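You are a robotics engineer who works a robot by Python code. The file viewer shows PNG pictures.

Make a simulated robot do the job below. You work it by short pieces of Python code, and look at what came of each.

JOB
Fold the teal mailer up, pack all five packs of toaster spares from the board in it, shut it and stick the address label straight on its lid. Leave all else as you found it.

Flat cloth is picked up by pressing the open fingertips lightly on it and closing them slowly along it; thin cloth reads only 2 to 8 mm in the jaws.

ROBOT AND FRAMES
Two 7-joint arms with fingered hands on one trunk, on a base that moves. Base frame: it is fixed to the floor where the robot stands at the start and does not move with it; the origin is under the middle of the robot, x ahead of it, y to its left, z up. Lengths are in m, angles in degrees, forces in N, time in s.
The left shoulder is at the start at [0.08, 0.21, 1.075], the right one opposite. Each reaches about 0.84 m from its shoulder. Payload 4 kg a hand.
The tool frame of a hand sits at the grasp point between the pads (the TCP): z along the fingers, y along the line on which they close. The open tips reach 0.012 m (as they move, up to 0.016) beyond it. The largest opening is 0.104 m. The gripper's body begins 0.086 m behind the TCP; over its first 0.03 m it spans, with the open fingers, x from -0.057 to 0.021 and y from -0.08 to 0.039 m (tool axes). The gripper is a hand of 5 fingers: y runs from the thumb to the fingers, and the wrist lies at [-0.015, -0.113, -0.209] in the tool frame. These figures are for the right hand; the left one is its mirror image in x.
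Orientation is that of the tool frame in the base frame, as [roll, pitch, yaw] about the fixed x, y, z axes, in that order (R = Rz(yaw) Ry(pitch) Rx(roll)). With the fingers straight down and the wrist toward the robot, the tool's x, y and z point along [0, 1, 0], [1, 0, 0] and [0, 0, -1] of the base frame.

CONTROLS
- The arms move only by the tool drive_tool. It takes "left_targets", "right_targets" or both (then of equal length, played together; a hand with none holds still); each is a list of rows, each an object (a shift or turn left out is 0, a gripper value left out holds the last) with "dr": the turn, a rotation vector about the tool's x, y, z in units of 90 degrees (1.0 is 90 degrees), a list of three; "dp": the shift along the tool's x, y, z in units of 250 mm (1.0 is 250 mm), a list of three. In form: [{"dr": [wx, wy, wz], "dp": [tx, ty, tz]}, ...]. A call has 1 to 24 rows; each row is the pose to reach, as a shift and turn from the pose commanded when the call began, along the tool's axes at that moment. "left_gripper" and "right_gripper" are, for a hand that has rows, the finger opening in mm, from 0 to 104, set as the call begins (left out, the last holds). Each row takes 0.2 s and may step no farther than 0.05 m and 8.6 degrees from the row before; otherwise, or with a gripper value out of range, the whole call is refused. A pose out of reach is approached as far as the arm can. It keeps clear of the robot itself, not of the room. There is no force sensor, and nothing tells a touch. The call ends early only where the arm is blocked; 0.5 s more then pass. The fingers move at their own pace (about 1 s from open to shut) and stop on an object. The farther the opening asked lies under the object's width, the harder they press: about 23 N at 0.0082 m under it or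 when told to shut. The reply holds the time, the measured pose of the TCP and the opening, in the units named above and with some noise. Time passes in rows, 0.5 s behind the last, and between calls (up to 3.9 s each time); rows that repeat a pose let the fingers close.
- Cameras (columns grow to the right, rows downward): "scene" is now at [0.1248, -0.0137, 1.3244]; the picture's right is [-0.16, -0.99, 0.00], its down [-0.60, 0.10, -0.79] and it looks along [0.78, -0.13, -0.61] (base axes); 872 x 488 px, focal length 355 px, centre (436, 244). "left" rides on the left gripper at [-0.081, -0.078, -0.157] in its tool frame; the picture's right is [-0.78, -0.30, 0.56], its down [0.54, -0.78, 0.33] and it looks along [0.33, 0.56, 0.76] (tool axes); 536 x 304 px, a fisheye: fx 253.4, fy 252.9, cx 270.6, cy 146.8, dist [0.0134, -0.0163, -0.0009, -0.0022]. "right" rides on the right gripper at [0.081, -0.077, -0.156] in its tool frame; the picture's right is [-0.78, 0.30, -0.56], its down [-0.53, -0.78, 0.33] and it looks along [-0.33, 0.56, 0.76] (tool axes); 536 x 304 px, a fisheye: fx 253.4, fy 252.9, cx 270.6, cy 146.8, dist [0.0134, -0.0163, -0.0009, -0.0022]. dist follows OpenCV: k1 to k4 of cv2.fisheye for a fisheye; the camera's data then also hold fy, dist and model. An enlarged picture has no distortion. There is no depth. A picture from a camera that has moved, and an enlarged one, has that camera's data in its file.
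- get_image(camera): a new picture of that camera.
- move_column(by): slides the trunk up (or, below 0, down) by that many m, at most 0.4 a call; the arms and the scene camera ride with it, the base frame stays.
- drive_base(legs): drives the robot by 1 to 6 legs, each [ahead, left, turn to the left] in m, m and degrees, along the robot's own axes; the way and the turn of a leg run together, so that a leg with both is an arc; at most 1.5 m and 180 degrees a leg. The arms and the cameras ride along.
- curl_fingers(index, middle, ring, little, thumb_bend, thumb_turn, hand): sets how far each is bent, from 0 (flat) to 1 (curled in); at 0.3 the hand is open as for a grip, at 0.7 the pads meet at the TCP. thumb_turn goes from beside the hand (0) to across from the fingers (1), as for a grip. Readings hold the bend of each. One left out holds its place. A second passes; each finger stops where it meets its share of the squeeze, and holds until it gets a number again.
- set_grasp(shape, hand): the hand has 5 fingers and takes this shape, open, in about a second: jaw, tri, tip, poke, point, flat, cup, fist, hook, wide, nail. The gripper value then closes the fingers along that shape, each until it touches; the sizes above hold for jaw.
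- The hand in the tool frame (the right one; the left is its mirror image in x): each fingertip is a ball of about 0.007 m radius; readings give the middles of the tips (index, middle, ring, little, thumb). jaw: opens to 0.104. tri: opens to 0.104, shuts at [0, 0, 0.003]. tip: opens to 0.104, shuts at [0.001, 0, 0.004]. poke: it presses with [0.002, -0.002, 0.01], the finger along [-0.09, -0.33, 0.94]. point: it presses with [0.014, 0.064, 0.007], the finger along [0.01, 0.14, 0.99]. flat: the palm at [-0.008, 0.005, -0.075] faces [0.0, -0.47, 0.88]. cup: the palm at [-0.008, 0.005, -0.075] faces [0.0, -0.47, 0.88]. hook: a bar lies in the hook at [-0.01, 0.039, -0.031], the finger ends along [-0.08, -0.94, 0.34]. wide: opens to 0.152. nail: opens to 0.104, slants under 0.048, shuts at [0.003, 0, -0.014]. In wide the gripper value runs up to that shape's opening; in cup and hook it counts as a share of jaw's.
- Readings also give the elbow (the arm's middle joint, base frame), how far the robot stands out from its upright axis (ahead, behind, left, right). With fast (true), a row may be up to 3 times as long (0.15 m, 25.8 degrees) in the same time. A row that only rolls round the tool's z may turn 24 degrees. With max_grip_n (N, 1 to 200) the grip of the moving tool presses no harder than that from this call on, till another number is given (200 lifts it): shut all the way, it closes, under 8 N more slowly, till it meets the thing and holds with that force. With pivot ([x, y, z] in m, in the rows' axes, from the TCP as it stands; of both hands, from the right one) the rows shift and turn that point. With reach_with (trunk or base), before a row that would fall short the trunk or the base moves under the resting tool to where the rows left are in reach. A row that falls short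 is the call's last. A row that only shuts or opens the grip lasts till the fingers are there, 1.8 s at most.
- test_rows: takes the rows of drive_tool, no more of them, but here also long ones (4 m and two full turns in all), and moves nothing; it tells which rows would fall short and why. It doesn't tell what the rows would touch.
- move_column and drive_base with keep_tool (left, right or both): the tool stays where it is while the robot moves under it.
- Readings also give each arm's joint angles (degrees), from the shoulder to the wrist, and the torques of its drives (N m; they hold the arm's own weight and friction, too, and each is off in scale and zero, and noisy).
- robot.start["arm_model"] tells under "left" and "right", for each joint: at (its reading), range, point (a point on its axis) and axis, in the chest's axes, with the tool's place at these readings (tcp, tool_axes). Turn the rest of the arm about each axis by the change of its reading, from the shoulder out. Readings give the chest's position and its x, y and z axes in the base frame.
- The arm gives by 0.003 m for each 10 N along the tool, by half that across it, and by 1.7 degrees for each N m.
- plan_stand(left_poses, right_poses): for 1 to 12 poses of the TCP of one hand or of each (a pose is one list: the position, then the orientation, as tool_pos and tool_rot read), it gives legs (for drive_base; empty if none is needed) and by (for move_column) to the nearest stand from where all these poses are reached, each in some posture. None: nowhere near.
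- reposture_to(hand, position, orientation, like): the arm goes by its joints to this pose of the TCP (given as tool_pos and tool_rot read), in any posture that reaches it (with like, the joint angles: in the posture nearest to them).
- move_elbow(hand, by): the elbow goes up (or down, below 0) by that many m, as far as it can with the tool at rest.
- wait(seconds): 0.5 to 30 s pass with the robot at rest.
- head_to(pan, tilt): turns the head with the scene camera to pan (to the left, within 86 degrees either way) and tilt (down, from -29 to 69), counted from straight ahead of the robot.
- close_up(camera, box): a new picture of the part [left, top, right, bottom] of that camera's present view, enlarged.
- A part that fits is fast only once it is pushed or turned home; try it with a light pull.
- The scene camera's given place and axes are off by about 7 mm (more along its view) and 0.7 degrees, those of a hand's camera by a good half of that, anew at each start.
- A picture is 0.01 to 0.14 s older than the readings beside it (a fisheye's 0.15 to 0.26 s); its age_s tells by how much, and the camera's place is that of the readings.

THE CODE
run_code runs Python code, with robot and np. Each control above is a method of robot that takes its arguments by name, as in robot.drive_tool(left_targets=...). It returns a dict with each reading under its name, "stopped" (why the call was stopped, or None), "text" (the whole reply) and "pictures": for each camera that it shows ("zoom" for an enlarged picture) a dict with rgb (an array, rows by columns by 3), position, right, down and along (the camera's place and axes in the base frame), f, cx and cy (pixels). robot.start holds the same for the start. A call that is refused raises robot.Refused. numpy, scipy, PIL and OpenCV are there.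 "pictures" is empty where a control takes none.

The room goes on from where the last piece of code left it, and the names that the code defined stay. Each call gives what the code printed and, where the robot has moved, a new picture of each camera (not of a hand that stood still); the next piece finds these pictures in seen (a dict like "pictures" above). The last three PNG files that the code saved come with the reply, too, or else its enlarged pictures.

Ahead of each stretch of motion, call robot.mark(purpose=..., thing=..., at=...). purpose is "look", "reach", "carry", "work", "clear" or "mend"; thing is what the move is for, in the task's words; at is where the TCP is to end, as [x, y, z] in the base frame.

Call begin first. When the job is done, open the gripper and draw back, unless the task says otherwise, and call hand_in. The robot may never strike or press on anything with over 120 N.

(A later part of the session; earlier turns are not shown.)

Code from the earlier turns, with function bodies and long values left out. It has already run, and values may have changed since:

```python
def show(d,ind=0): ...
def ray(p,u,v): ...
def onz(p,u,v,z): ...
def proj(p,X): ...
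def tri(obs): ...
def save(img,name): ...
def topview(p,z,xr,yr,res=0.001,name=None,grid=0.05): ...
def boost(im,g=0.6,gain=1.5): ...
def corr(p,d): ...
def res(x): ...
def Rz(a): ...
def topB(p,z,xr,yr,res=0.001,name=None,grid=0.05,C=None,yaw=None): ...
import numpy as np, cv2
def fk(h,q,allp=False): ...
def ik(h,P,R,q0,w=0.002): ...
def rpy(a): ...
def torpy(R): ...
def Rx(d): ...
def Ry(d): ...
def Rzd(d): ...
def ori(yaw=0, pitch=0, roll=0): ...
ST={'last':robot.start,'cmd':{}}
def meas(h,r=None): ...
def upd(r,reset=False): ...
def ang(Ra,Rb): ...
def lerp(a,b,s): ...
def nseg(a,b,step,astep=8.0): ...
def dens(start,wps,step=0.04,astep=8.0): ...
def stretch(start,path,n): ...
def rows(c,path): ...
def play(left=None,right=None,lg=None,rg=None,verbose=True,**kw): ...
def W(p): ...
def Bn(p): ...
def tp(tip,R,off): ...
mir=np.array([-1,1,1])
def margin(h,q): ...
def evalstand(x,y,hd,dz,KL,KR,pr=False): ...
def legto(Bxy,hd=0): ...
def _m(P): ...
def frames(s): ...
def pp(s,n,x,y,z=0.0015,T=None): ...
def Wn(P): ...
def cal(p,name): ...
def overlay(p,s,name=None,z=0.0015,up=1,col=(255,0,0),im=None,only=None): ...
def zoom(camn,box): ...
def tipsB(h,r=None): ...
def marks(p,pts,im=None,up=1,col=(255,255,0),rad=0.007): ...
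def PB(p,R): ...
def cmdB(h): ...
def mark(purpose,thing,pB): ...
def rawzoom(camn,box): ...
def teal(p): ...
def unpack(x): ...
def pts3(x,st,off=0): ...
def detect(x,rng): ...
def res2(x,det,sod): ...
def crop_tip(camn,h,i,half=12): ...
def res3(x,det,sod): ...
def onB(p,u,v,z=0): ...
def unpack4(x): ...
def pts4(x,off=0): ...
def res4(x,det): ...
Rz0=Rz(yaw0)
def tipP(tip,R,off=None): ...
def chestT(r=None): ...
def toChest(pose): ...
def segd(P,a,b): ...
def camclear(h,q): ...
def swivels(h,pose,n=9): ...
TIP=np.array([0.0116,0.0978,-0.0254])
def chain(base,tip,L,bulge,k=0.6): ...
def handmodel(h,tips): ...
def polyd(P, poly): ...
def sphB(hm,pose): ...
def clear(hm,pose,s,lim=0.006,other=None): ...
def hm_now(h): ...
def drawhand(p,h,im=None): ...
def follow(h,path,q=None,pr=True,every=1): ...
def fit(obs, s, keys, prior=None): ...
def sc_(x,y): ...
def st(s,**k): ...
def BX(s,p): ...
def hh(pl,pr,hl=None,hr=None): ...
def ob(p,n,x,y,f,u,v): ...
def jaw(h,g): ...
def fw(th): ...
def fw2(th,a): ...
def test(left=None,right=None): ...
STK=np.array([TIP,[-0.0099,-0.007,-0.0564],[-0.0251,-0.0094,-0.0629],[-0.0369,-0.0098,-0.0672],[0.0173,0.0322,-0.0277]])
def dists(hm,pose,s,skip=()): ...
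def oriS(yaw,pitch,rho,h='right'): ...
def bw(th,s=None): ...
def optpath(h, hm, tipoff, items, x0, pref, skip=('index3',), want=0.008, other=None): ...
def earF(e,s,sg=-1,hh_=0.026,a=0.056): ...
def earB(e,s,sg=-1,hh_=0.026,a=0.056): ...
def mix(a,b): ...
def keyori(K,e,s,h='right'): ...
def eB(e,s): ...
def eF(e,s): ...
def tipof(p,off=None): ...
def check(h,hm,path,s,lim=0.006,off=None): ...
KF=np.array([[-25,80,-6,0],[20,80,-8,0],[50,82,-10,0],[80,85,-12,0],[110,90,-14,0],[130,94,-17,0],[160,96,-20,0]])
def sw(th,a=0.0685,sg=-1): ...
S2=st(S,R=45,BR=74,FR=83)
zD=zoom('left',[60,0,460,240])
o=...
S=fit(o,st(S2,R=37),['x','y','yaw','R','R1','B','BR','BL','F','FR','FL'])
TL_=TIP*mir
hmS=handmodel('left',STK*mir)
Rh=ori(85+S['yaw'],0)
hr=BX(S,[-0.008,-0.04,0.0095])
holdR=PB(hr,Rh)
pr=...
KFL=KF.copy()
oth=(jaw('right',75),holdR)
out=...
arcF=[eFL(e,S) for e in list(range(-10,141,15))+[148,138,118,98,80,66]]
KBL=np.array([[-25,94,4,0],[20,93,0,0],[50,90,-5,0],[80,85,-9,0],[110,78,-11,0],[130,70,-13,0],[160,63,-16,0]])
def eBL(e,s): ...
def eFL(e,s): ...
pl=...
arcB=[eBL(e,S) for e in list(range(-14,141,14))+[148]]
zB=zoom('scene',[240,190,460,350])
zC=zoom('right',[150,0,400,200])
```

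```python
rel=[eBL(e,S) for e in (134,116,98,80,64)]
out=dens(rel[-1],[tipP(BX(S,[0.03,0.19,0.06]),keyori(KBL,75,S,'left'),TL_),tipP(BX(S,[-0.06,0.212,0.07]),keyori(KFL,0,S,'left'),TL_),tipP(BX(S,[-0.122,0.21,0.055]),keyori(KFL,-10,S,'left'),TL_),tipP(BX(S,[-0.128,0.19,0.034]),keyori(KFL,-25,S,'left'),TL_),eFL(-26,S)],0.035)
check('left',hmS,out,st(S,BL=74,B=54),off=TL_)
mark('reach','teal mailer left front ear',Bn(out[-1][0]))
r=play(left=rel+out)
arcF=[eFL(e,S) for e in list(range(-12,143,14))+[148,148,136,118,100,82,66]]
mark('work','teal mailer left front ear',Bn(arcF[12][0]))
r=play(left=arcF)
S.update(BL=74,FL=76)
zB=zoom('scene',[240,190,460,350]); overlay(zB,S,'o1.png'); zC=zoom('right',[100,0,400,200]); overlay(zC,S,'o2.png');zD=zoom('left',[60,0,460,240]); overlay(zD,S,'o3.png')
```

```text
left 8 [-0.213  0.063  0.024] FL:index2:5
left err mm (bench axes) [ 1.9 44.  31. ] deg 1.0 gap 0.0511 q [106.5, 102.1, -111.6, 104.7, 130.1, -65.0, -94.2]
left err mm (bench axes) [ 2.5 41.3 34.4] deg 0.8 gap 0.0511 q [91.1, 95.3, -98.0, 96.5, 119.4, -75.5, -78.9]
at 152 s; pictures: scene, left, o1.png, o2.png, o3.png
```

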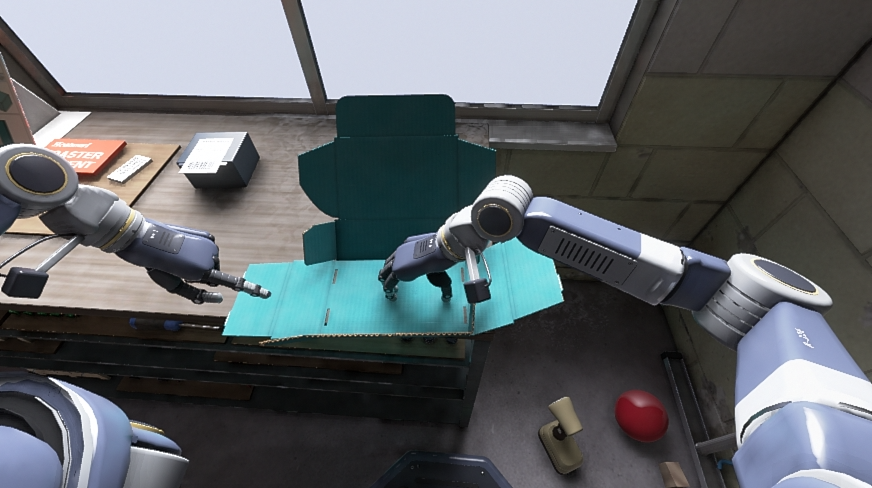

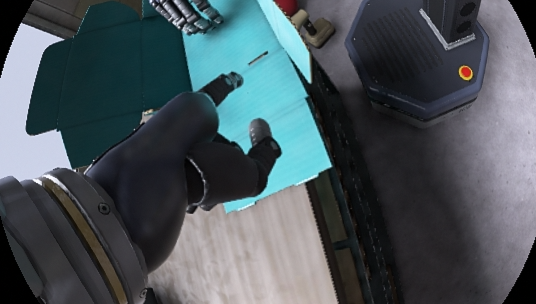

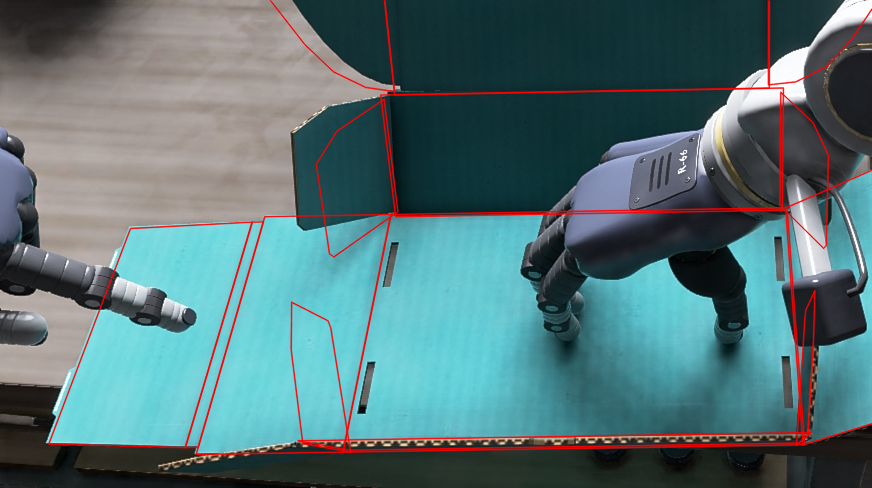

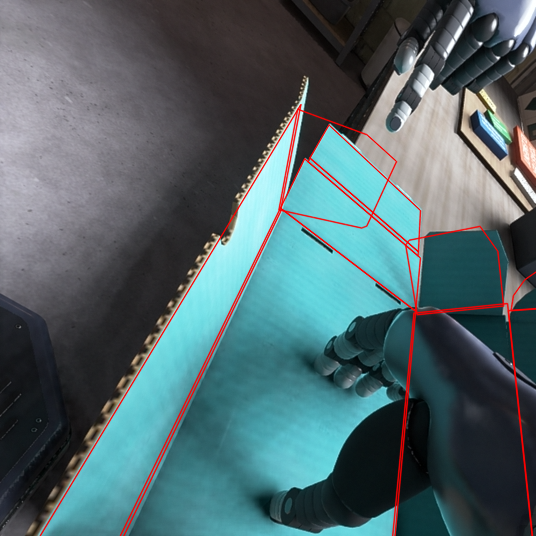

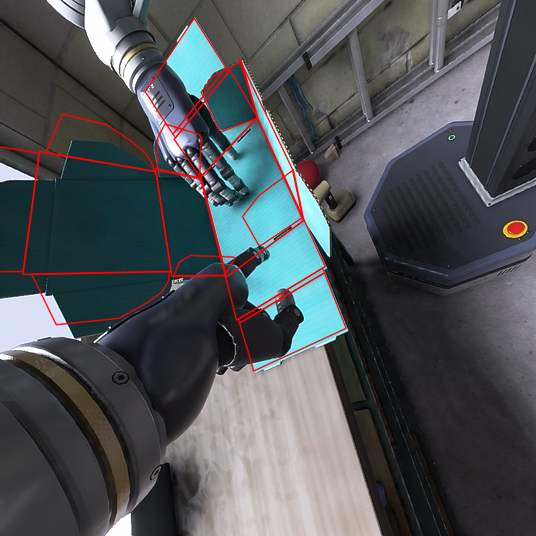

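```python
print(r['text'][:200]); print([k for k in r.keys()])
src=open('lib.py').read()
a=src.index('def play('); b=src.index('def test(')
new=src[a:b].replace("""        for h in P: ST['cmd'][h]=P[h][b-1]""","""        for h in P: ST['cmd'][h]=P[h][b-1]
        bad=[h for h in P if np.linalg.norm(meas(h)[0]-ST['cmd'][h][0])>tol]
        if bad or 'short' in r['text']:
            print('SHORT',bad,[l for l in r['text'].split(chr(10)) if 'short' in l])
            for h in bad: print(h,np.round(Rz0.T@(meas(h)[0]-ST['cmd'][h][0])*1000,1),r[h+'_joint angles'])
            for h in (bad or P): ST['cmd'][h]=meas(h)
            raise RuntimeError('fell short')""").replace("verbose=True,","verbose=True,tol=0.018,").replace("""ST['cmd'][h]=meas(h)
            return r""","""ST['cmd'][h]=meas(h)
            raise RuntimeError('stopped')""")
exec(new); open('lib5.py','w').write(new)
ST['cmd']['left']=meas('left')
zE=zoom('scene',[280,80,520,270])
o=[ob(zB,'BL',0.139,0.1945,1,295,133),ob(zB,'BL',0.085,0.1945,1,300,222),ob(zB,'B',0.158,0.1215,1,387,92),ob(zC,'BL',0.139,0.1945,1,480,231),ob(zC,'BL',0.085,0.1945,1,417,239),ob(zC,'B',0.158,0.1215,1,508,305),ob(zD,'lid',0.308,0.113,1,38,275),ob(zD,'lid',0.308,-0.113,1,56,177),ob(zB,'FL',-0.139,0.1945,1,159,465),ob(zC,'F',-0.1555,0.1215,1,301,104)]
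S=fit(o,st(S,FL=-8,B=45,BL=62),['B','lid','BL','F','FL'])
overlay(zE,S,'o1.png'); overlay(zD,S,'o3.png')
```

```text
time_s: 152.3
left_tool_pos: [0.4826, 0.105, 0.8331]
left_tool_rot: [-168.2, 0.1, 39.4]
left_finger_gap: 0.0511
left_shape: fingers
left_bend: [0.0, 1.0, 1.0, 1.0, 0.99, 0.87]
left_fingertips: [[-0.01
['stopped', 'text', 'time_s', 'left_tool_pos', 'left_tool_rot', 'left_finger_gap', 'left_shape', 'left_bend', 'left_fingertips', 'left_joint angles', 'left_joint torques', 'left_elbow', 'right_tool_pos', 'right_tool_rot', 'right_finger_gap', 'right_shape', 'right_bend', 'right_fingertips', 'right_joint angles', 'right_joint torques', 'right_elbow', "left joints allow a turn about the tool's z of", 'trunk travel left (down, up)', 'robot x, y, heading', 'stands out', 'chest position', 'chest axes', 'head pan, tilt', 'pictures']
{'B': 48.7879, 'lid': -0.0468, 'BL': 58.6198, 'F': 70.2908, 'FL': -7.6436} res [-3.   5.   0.4  9.2 -1.  -1.9 11.9 -1.9  6.7 -5.5 -2.3  8.   0.4 13.4 -5.7 -6.  -0.2 -0.  -0.1  0.1]
at 152 s; pictures: o1.png, o3.png
```

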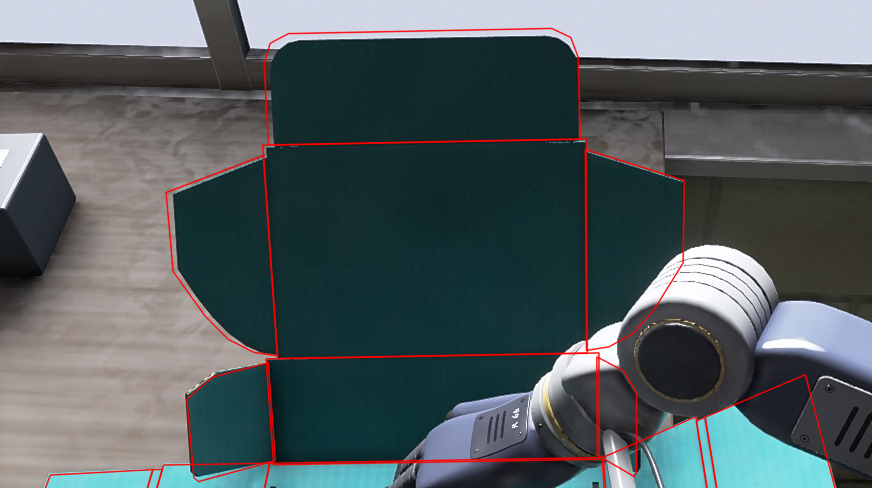

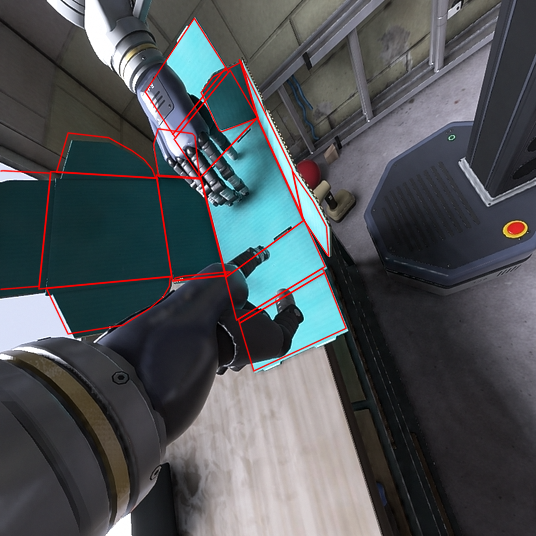

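```python
S.update(B=47.5,lid=-1)
def BP(p,R,s=None): s=s or S; return (BX(s,p),Rzd(s['yaw'])@R)
def Bp(P): return (Bn(P[0]),Rz0.T@P[1])
KL={'earF0':Bp(eFL(-26,S)),'earF1':Bp(eFL(140,S)),'side0':tp(BX(S,[-0.057,0.19,-0.012]),ori(-45,17),TL_),'side1':tp(BX(S,[-0.03,0.133,0.068]),ori(-80,7),TL_),
 'K':BP([-0.03,0.115,0.07],ori(0,18)),'roll0':BP([-0.005,0.14,0.09],ori(-90,45)),'roll1':BP([-0.005,0.12,0.028],ori(-90,0))}
KR={'hold':BP([-0.008,-0.04,0.01],ori(85,0)),'ear':BP([0.06,-0.135,0.07],ori(100,0,0)),'ear1':BP([0.025,-0.135,0.045],Ry(-15)@ori(100,0,0)),'roll0':BP([-0.005,-0.14,0.09],ori(90,45)),'roll1':BP([-0.005,-0.12,0.028],ori(90,0))}
for stand in [(-0.585,-0.10,0,0.0),(-0.61,-0.10,0,0.05)]:
    print(stand); evalstand(stand[0],stand[1],stand[2],stand[3]-0.0,KL,KR,True)
```

```text
(-0.585, -0.1, 0, 0.0)
left earF0 22 [ 85.  54. -83. 108.  83. -89. -55.] [-0.5   0.35  0.14]
left earF1 27 [ 46.  73. -78.  88.  87. -88. -50.] [-0.32  0.33  0.22]
left side0 19 [-18.  -1.  60. 103.  55. -96. -78.] [-0.53  0.1   0.01]
left side1 27 [ 63.  54. -67.  85.  92. -88. -66.] [-0.41  0.33  0.13]
left K 23 [-24.   9.   2. 124. -22. -82.  20.] [-0.48  0.1   0.02]
left roll0 26 [ 51.  44. -51.  70. 115. -89. -80.] [-0.39  0.27  0.09]
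left roll1 30 [ 41.  56. -64.  82.  82. -85. -55.] [-0.33  0.28  0.14]
right hold 30 [ 22.  52. -54.  75.  72. -85. -54.] [-0.3  -0.41  0.12]
right ear 23 [ 22.  79. -71.  43. 105. -92. -85.] [-0.24 -0.44  0.25]
right ear1 29 [ 35.  61. -60.  73.  83. -86. -81.] [-0.31 -0.47  0.16]
right roll0 21 [ 41.  55. -56.  54. 124. -94. -88.] [-0.34 -0.48  0.13]
right roll1 27 [ 34.  61. -63.  71.  87. -88. -65.] [-0.3  -0.47  0.16]
(-0.61, -0.1, 0, 0.05)
left earF0 21 [ 79.  39. -76. 100.  69. -94. -64.] [-0.52  0.3   0.13]
left earF1 24 [ 41.  61. -72.  80.  74. -91. -57.] [-0.35  0.29  0.22]
left side0 27 [ 49.   1. -10.  92.  54. -88. -84.] [-0.54  0.1   0.06]
left side1 28 [ 57.  49. -63.  75.  86. -87. -73.] [-0.43  0.3   0.16]
left K 32 [-20.   5.  -0. 115. -22. -70.  23.] [-0.52  0.11  0.06]
left roll0 27 [ 46.  46. -55.  57. 118. -88. -91.] [-0.4   0.27  0.15]
left roll1 31 [ 35.  51. -58.  72.  75. -84. -64.] [-0.36  0.25  0.17]
right hold 33 [ 16.  49. -48.  63.  68. -82. -63.] [-0.33 -0.39  0.16]
right ear 24 [ 14.  76. -67.  27. 100. -91. -95.] [-0.26 -0.4   0.28]
right ear1 34 [ 31.  59. -61.  63.  82. -81. -89.] [-0.33 -0.46  0.2 ]
right roll0 18 [ 33.  56. -54.  38. 123. -97. -99.] [-0.34 -0.46  0.19]
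right roll1 29 [ 28.  56. -57.  60.  80. -86. -74.] [-0.32 -0.44  0.19]
at 152 s; pictures: none, as the robot has not moved
```

```python
leg=legto((-0.585,-0.10)); print(leg,tipsB('left')[0])
mark('mend','teal mailer left front ear',Bn(meas('left')[0])+[-0.092,0.09,0])
cR=ST['cmd']['right']
r=upd(robot.drive_base(legs=[leg],keep_tool='right'),True); print(r['stopped'],Bn([*r['robot x, y, heading'][:2],0]),Bn(meas('right')[0]),Bn(cR[0]),tipsB('right')[:,2],tipsB('left')[0],r['right_joint torques'],r['right_joint angles'],r['left_joint angles'])
r=upd(robot.head_to(pan=0,tilt=48))
zB=zoom('scene',[270,150,620,340]); overlay(zB,S,'o1.png')
```

```text
[-0.09672256489495308, 0.09553284694086073, 0.4544924874822591] [-0.1331  0.0967  0.0771]
None [-0.587  -0.0982 -0.76  ] [-0.083  -0.1321  0.0153] [-0.0838 -0.1339  0.0095] [0.0125 0.0117 0.0155 0.0301 0.0117] [-0.2305  0.1943  0.0766] [0.23, 8.83, 0.52, -0.19, -1.0, -0.3, 0.08] [29.8, 67.2, -79.5, 75.3, 94.0, -68.5, -52.1] [91.1, 95.6, -97.7, 96.7, 119.5, -75.6, -78.7]
at 157 s; pictures: scene, right, left, o1.png
```

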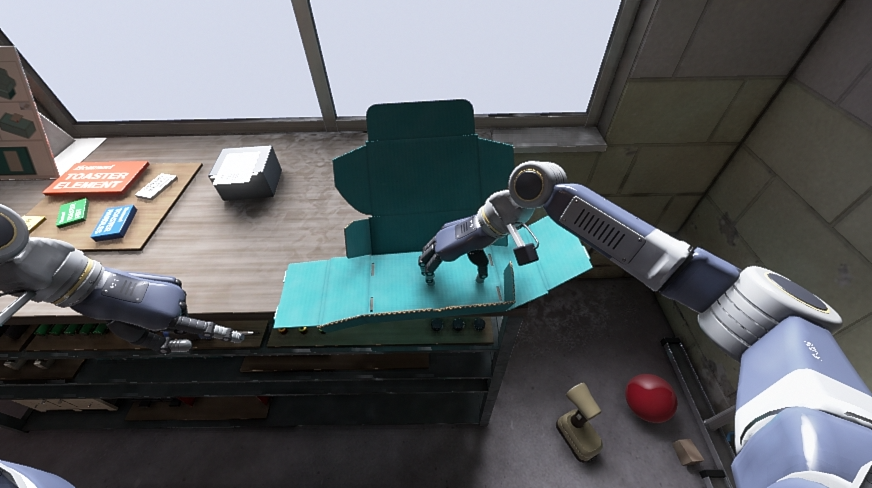

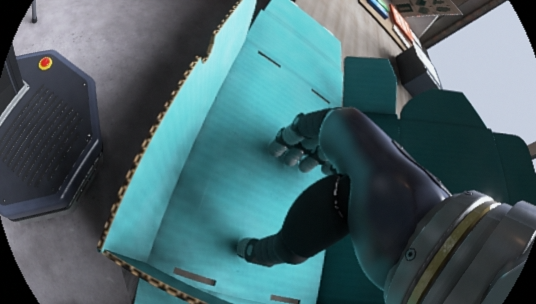

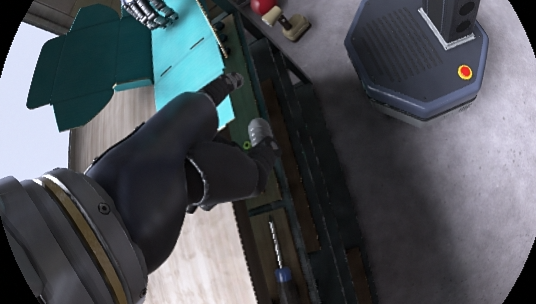

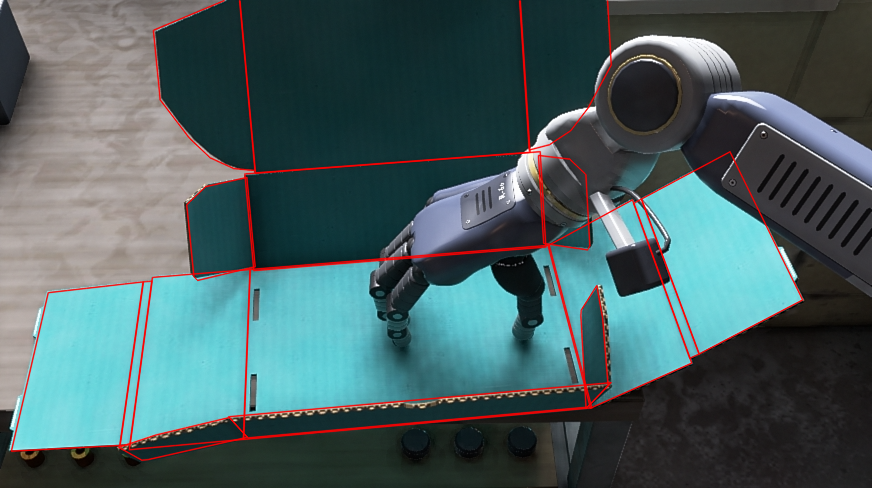

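```python
ST['cmd']['right']=cR
def eFL(e,s): return tipP(earF(e,s,1,np.interp(e,[-25,20,80],[0.036,0.03,0.025]),0.053)[0],keyori(KFL,e,s,'left'),TL_)
pl=dens(ST['cmd']['left'],[tipP(BX(S,[-0.135,0.215,0.05]),keyori(KFL,-25,S,'left'),TL_),tipP(BX(S,[-0.13,0.188,0.032]),keyori(KFL,-25,S,'left'),TL_),eFL(-26,S)],0.03)
check('left',hmS,pl,S,off=TL_)
arcF=[eFL(e,S) for e in list(range(-12,143,14))+[147,147,135,118,100,82,66]]
follow('left',pl+arcF,every=4); test(left=pl+arcF[:13])
```

```text
left 6 [-0.212  0.06   0.025] FL:index2:5
0 [ 92.  91. -96. 100. 116. -76. -75.] e0 cam0.088 elbow [-0.53  0.41  0.32]
4 [  90.   85. -102.  108.  109.  -64.  -64.] e0 cam0.104 elbow [-0.52  0.41  0.29]
8 [ 80.  79. -98. 104. 102. -67. -56.] e0 cam0.105 elbow [-0.47  0.4   0.26]
12 [ 67.  79. -91.  94. 100. -74. -54.] e0 cam0.100 elbow [-0.41  0.39  0.26]
16 [ 53.  82. -90.  88.  99. -76. -53.] e0 cam0.099 elbow [-0.34  0.36  0.27]
20 [ 47.  84. -91.  90.  98. -77. -49.] e0 cam0.100 elbow [-0.32  0.34  0.28]
24 [ 61.  80. -90.  91.  99. -75. -53.] e0 cam0.100 elbow [-0.38  0.38  0.26]
25 [ 65.  79. -90.  93.  99. -74. -54.] e0 cam0.100 elbow [-0.4   0.38  0.26]
every row is in reach
left fingertips at the last pose, as now bent (base frame): [[0.586, -0.079, 0.796], [0.564, 0.008, 0.861], [0.577, 0.016, 0.867], [0.588, 0.02, 0.871], [0.552, -0.029, 0.819]]
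at 157 s; pictures: scene
```

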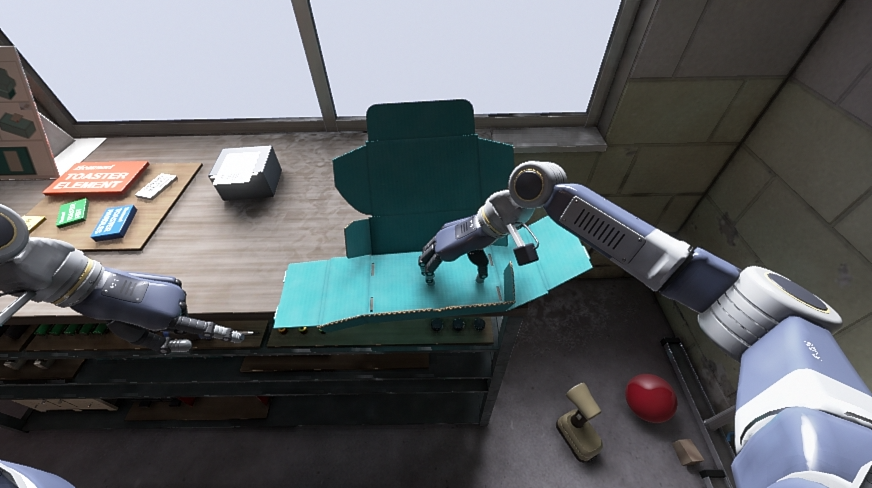

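```python
mark('reach','teal mailer left front ear',Bn(pl[-1][0]))
r=play(left=pl)
mark('work','teal mailer left front ear',Bn(arcF[12][0]))
r=play(left=arcF)
S.update(FL=74)
zB=zoom('scene',[300,200,560,340]); overlay(zB,S,'o1.png'); zC=zoom('right',[100,0,400,200]); overlay(zC,S,'o2.png');zD=zoom('left',[60,0,460,240]); overlay(zD,S,'o3.png')
```

```text
left err mm (bench axes) [-0.9 -0.3  0.4] deg 0.2 gap 0.0511 q [81.3, 87.1, -107.2, 109.2, 107.9, -55.1, -57.1]
left err mm (bench axes) [ 0.3  0.1 -0.7] deg 0.3 gap 0.0503 q [64.0, 89.8, -101.4, 93.0, 111.2, -63.0, -56.9]
at 163 s; pictures: scene, left, o1.png, o2.png, o3.png
```

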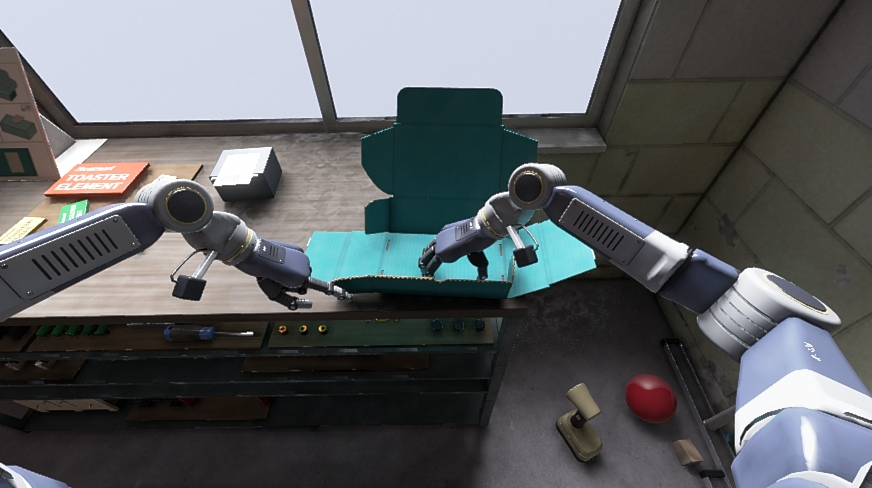

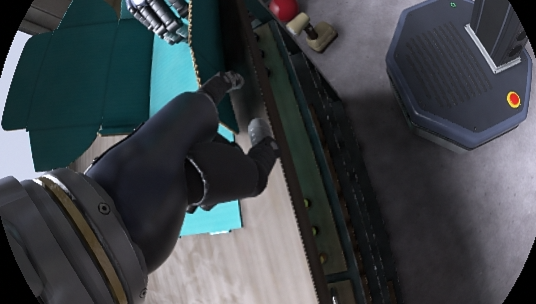

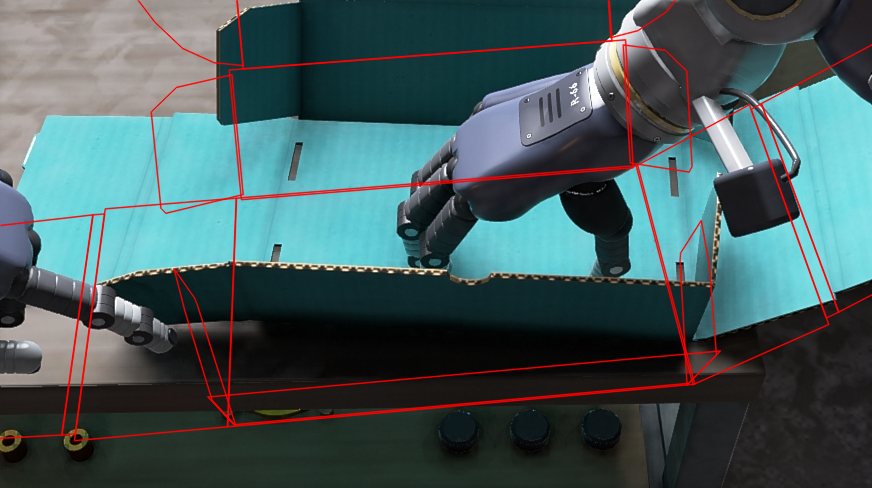

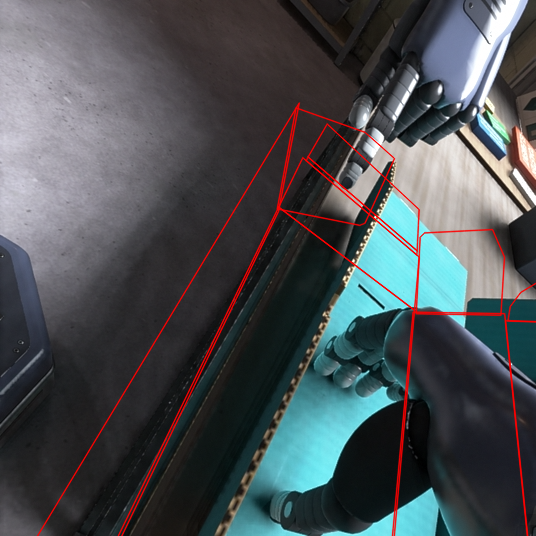

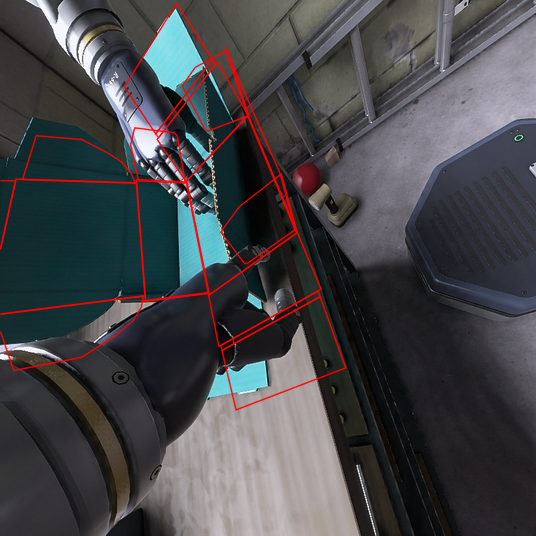

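```python
ST['cmd']['right']=meas('right'); print(Bn(meas('right')[0]),ST['last']['right_joint torques'])
zE=zoom('scene',[290,75,610,320]); save(zE['rgb'],'o1.png'); save(zB['rgb'],'o2.png'); save(zD['rgb'],'o3.png')
```

```text
[-0.0828 -0.1322  0.0143] [-0.6, 12.68, 4.69, 2.05, 0.61, 0.31, 0.16]
at 163 s; pictures: o1.png, o2.png, o3.png
```

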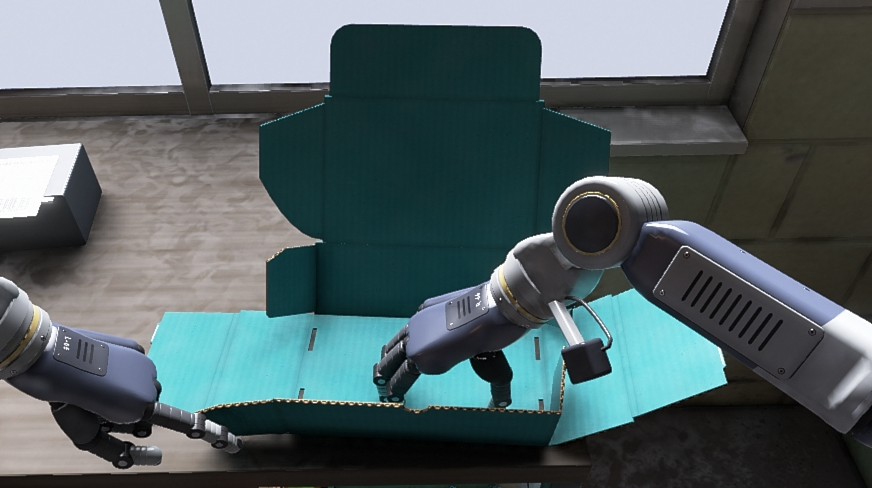

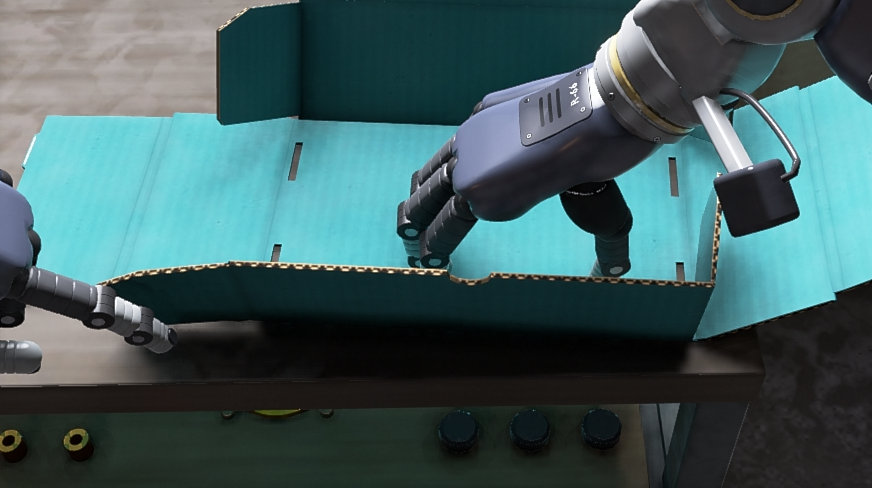

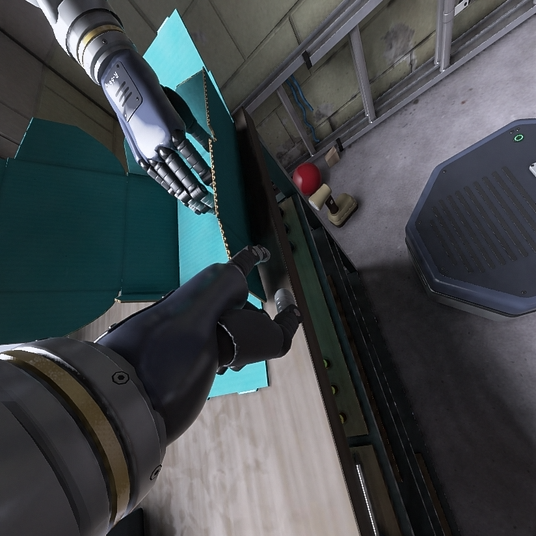

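```python
o=[ob(zB,'base',0.041,0.118,1,295,161),ob(zB,'base',0.041,-0.118,1,673,177),ob(zB,'L2',0.0712,0.2865,1,47,116),ob(zB,'L',0.0785,0.204,1,174,113),ob(zB,'BL',0.139,0.1945,1,220,29),ob(zB,'BL',0.085,0.1945,1,222,122),
 ob(zB,'F',-0.1555,0.1215,1,230,261),ob(zB,'F',-0.1555,-0.1215,1,716,282),ob(zB,'FL',-0.139,0.1945,1,103,281),ob(zB,'FR',-0.139,-0.1945,1,716,173),ob(zB,'R',-0.0785,-0.204,1,835,298),
 ob(zE,'R2',-0.0712,-0.2865,1,726,381),ob(zE,'lid',0.308,0.113,1,325,96),ob(zE,'lid',0.308,-0.113,1,544,101),ob(zE,'WL',0.277,0.183,1,259,126),ob(zE,'WR',0.277,-0.183,1,610,130),ob(zE,'B',0.158,0.1215,1,316,243),
 ob(zD,'L2',-0.0712,0.2865,1,268,386),ob(zD,'R2',-0.0712,-0.2865,1,176,9),ob(zD,'WR',0.277,-0.183,1,34,117),ob(zD,'F',-0.1555,-0.1215,1,204,67),ob(zD,'B',0.158,0.1215,1,116,298)]
S=fit(o,st(S,x=-0.03,y=-0.11,yaw=-6,FL=-5,F=75),['x','y','yaw','B','lid','BL','F','FL','FR','R','R1','WR','WL'])
overlay(zE,S,'o1.png'); overlay(zD,S,'o3.png'); print(clear(hm_now('right'),meas('right'),S,0.012)); print(clear(hm_now('left'),meas('left'),S,0.012))
```

```text
{'x': -0.0323, 'y': -0.1117, 'yaw': -4.2407, 'B': 50.9979, 'lid': -0.7014, 'BL': 60.0448, 'F': 77.8658, 'FL': -4.8787, 'FR': 83.5811, 'R': 34.5375, 'R1': 2.6442, 'WR': 17.9188, 'WL': -1.4021} res [ 0.7  0.2  0.9 -1.7  0.2  1.1  0.1  0.5  0.9  1.  -0.8 -1.5  1.7  0.9 -1.1  0.1 -5.3 -0.8 -0.   0.2  0.5 -0.4  0.3  0.5 -0.4  0.6 -1.  -0.3 -0.1  0.1  0.9
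  0.3 -0.7 -1.6 -2.3 -3.  -0.6 -0.3 -0.8  0.4 -1.7  1.1  2.6 -4.6]
base:thumb3:-0 bench:thumb3:3
at 163 s; pictures: o1.png, o3.png
```

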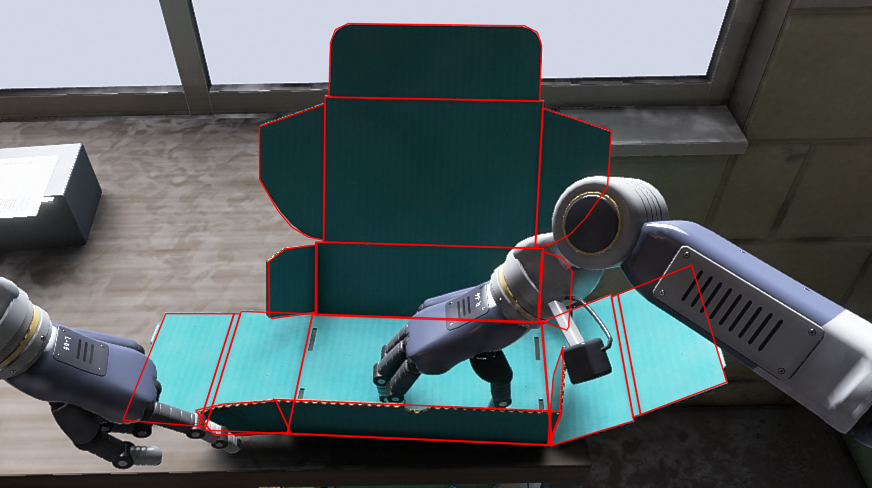

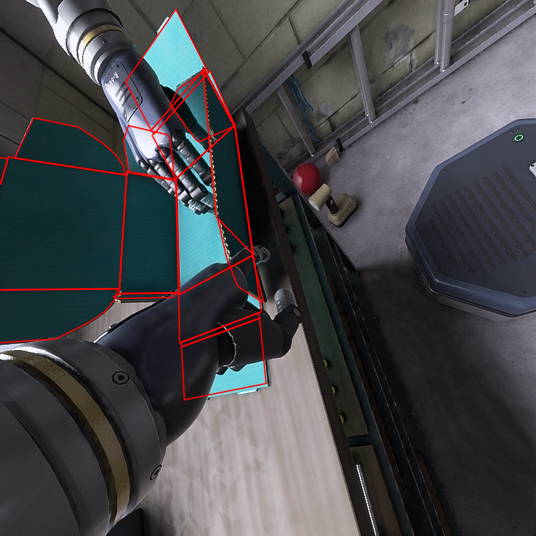

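```python
import inspect,types
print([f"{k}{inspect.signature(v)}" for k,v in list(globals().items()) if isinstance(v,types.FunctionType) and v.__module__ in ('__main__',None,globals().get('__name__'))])
ps=cal(robot.get_image(camera='scene')['pictures']['scene'],'scene'); save(ps['rgb'],'a.png')
pl=cal(robot.get_image(camera='left')['pictures']['left'],'left'); save(pl['rgb'],'b.png')
pr_=cal(robot.get_image(camera='right')['pictures']['right'],'right'); save(pr_['rgb'],'c.png')
print(S)
```

```text
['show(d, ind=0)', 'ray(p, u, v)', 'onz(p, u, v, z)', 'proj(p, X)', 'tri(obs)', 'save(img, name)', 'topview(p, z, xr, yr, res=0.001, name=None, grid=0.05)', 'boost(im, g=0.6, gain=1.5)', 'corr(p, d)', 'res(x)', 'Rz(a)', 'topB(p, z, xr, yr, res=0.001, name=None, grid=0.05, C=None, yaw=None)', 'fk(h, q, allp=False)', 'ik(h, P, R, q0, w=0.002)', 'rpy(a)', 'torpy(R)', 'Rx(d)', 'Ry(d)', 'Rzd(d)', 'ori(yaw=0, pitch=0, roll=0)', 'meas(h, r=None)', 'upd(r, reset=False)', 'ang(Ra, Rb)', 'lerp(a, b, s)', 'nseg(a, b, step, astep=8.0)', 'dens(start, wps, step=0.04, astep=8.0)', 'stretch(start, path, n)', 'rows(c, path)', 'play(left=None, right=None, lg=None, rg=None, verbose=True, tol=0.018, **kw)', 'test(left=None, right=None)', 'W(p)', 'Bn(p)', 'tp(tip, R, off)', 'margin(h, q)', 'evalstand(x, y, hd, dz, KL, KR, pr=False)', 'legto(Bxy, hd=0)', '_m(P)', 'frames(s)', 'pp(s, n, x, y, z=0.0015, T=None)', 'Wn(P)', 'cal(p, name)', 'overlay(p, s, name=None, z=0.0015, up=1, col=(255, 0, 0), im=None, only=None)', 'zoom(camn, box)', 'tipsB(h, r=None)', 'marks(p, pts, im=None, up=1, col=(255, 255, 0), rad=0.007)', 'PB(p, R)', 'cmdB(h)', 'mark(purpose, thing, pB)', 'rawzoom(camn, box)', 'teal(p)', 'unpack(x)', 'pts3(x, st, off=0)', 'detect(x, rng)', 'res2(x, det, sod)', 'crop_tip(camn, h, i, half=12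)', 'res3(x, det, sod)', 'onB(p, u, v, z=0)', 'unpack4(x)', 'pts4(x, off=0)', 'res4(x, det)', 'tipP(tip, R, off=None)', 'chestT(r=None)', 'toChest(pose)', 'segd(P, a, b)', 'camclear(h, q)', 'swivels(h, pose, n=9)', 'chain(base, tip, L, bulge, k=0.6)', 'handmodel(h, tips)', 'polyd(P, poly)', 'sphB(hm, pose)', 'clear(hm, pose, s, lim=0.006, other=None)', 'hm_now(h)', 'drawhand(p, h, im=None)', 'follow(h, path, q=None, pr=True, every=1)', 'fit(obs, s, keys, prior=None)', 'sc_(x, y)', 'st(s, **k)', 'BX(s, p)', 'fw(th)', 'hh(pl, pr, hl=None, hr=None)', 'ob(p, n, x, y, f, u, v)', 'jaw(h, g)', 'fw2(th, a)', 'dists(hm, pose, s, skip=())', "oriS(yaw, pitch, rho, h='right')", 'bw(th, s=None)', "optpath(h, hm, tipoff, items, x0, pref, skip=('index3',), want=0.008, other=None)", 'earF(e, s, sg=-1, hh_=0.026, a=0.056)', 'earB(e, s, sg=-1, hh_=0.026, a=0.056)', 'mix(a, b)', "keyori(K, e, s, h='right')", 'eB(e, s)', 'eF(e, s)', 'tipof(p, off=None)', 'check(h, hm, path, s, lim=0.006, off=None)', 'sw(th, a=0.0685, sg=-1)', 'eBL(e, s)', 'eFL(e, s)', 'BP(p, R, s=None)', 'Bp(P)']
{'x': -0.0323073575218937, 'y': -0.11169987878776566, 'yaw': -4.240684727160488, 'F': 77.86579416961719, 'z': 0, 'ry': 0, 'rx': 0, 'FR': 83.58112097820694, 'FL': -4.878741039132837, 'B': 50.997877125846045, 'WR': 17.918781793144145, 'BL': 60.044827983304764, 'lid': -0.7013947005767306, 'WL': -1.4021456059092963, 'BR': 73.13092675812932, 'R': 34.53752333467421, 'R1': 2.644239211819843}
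at 163 s; pictures: a.png, b.png, c.png
```

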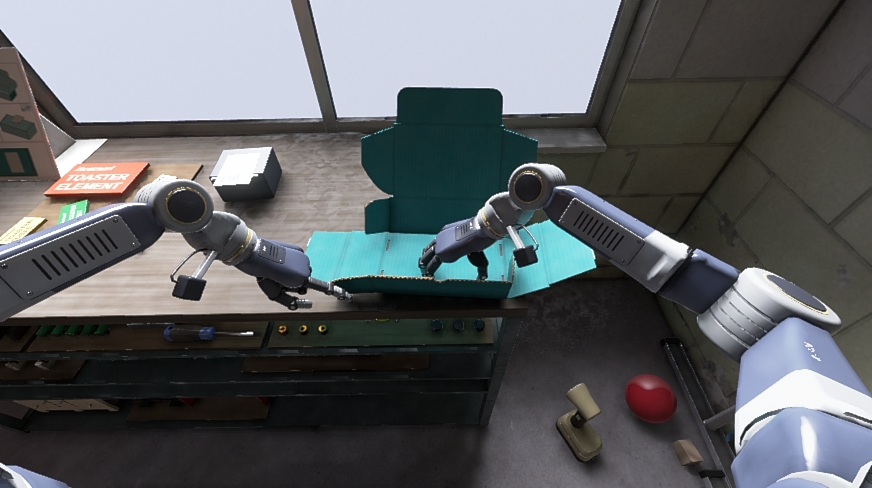

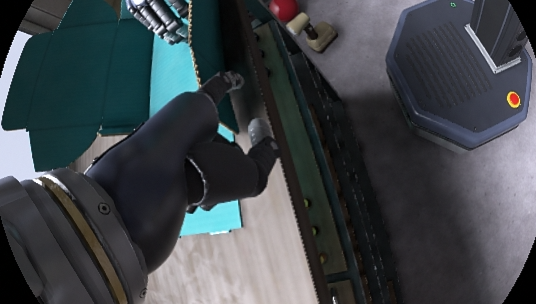

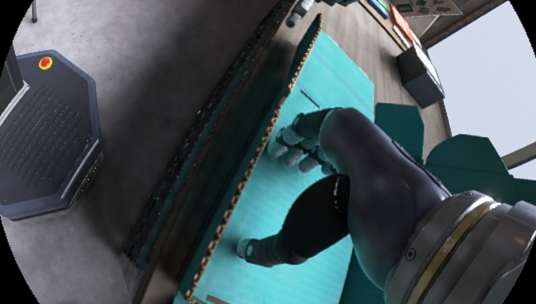

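```python
z1=zoom('scene',[290,80,620,320]); im=boost(z1['rgb']); save(im,'a.png'); overlay(z1,S,'b.png',im=np.ascontiguousarray(im).copy())
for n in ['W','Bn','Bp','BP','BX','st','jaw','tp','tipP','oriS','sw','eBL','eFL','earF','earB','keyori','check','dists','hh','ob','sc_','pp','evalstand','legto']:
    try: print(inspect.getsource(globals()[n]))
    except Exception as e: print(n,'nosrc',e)
print(ST['last'].keys())
```

```text
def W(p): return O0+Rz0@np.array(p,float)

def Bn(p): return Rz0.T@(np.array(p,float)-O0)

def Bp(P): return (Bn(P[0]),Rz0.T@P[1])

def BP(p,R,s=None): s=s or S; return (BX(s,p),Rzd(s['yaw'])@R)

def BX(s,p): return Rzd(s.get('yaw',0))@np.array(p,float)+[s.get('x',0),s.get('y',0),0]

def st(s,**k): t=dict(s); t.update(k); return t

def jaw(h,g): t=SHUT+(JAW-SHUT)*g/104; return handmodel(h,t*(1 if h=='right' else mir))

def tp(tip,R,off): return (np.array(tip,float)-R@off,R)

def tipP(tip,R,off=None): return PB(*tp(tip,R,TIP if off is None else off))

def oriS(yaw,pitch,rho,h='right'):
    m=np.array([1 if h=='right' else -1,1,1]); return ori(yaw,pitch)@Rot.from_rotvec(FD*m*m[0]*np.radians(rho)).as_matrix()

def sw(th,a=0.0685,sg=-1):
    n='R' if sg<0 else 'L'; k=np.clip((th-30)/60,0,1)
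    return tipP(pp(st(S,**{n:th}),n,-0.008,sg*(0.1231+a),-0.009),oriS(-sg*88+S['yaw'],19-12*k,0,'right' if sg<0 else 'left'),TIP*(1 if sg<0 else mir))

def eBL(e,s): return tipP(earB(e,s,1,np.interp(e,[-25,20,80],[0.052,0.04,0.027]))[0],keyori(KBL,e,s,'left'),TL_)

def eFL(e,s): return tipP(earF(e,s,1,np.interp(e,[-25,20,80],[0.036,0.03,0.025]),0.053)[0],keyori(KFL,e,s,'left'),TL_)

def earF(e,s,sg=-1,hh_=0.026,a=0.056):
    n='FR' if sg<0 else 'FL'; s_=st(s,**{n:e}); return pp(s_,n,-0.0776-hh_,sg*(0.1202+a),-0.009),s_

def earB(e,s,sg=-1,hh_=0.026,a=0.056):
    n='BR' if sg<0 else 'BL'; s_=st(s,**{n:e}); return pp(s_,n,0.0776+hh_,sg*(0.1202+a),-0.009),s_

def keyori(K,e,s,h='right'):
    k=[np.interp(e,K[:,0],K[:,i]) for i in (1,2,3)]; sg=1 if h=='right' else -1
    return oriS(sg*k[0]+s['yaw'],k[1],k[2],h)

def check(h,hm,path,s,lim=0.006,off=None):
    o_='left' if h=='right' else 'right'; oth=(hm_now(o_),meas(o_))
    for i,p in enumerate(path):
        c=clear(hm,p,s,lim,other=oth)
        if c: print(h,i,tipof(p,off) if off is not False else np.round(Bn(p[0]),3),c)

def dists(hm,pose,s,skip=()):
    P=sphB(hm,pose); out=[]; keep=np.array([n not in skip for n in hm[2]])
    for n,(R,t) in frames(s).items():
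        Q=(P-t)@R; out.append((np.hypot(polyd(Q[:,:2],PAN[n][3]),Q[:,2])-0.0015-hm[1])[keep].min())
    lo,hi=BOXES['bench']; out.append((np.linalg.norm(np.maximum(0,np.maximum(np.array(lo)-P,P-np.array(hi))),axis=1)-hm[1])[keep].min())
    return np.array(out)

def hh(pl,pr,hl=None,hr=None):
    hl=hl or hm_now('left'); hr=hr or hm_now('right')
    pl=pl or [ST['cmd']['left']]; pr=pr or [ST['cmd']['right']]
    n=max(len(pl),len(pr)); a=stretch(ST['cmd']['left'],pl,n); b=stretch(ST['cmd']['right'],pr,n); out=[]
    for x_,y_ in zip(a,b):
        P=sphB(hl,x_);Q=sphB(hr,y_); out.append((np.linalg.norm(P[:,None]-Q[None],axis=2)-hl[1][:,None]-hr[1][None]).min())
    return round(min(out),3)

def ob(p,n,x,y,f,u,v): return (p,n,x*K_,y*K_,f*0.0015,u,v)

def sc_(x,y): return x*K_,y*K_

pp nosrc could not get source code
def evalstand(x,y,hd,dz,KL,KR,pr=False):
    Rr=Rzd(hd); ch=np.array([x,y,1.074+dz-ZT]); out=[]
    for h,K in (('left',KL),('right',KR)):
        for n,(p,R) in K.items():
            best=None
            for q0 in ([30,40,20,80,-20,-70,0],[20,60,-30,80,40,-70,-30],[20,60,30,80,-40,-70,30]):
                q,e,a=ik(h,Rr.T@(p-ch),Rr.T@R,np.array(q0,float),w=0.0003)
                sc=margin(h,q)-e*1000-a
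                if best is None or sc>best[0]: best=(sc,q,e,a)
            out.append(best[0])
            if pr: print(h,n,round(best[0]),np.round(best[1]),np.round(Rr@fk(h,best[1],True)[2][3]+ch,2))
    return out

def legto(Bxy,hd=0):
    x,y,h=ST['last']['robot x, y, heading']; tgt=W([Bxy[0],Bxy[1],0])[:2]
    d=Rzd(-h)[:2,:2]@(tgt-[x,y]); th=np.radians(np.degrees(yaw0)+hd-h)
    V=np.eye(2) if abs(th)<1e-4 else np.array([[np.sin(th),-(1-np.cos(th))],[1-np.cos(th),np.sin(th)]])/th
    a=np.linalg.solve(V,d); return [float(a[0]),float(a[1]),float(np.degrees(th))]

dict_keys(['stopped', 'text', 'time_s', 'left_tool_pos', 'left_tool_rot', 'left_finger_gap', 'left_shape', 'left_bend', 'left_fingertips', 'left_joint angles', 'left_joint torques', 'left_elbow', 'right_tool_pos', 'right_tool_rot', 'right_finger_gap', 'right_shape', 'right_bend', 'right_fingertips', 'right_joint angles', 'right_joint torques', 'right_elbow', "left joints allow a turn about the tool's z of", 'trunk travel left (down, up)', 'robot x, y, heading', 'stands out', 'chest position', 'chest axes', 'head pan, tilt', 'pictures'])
at 163 s; pictures: a.png, b.png
```

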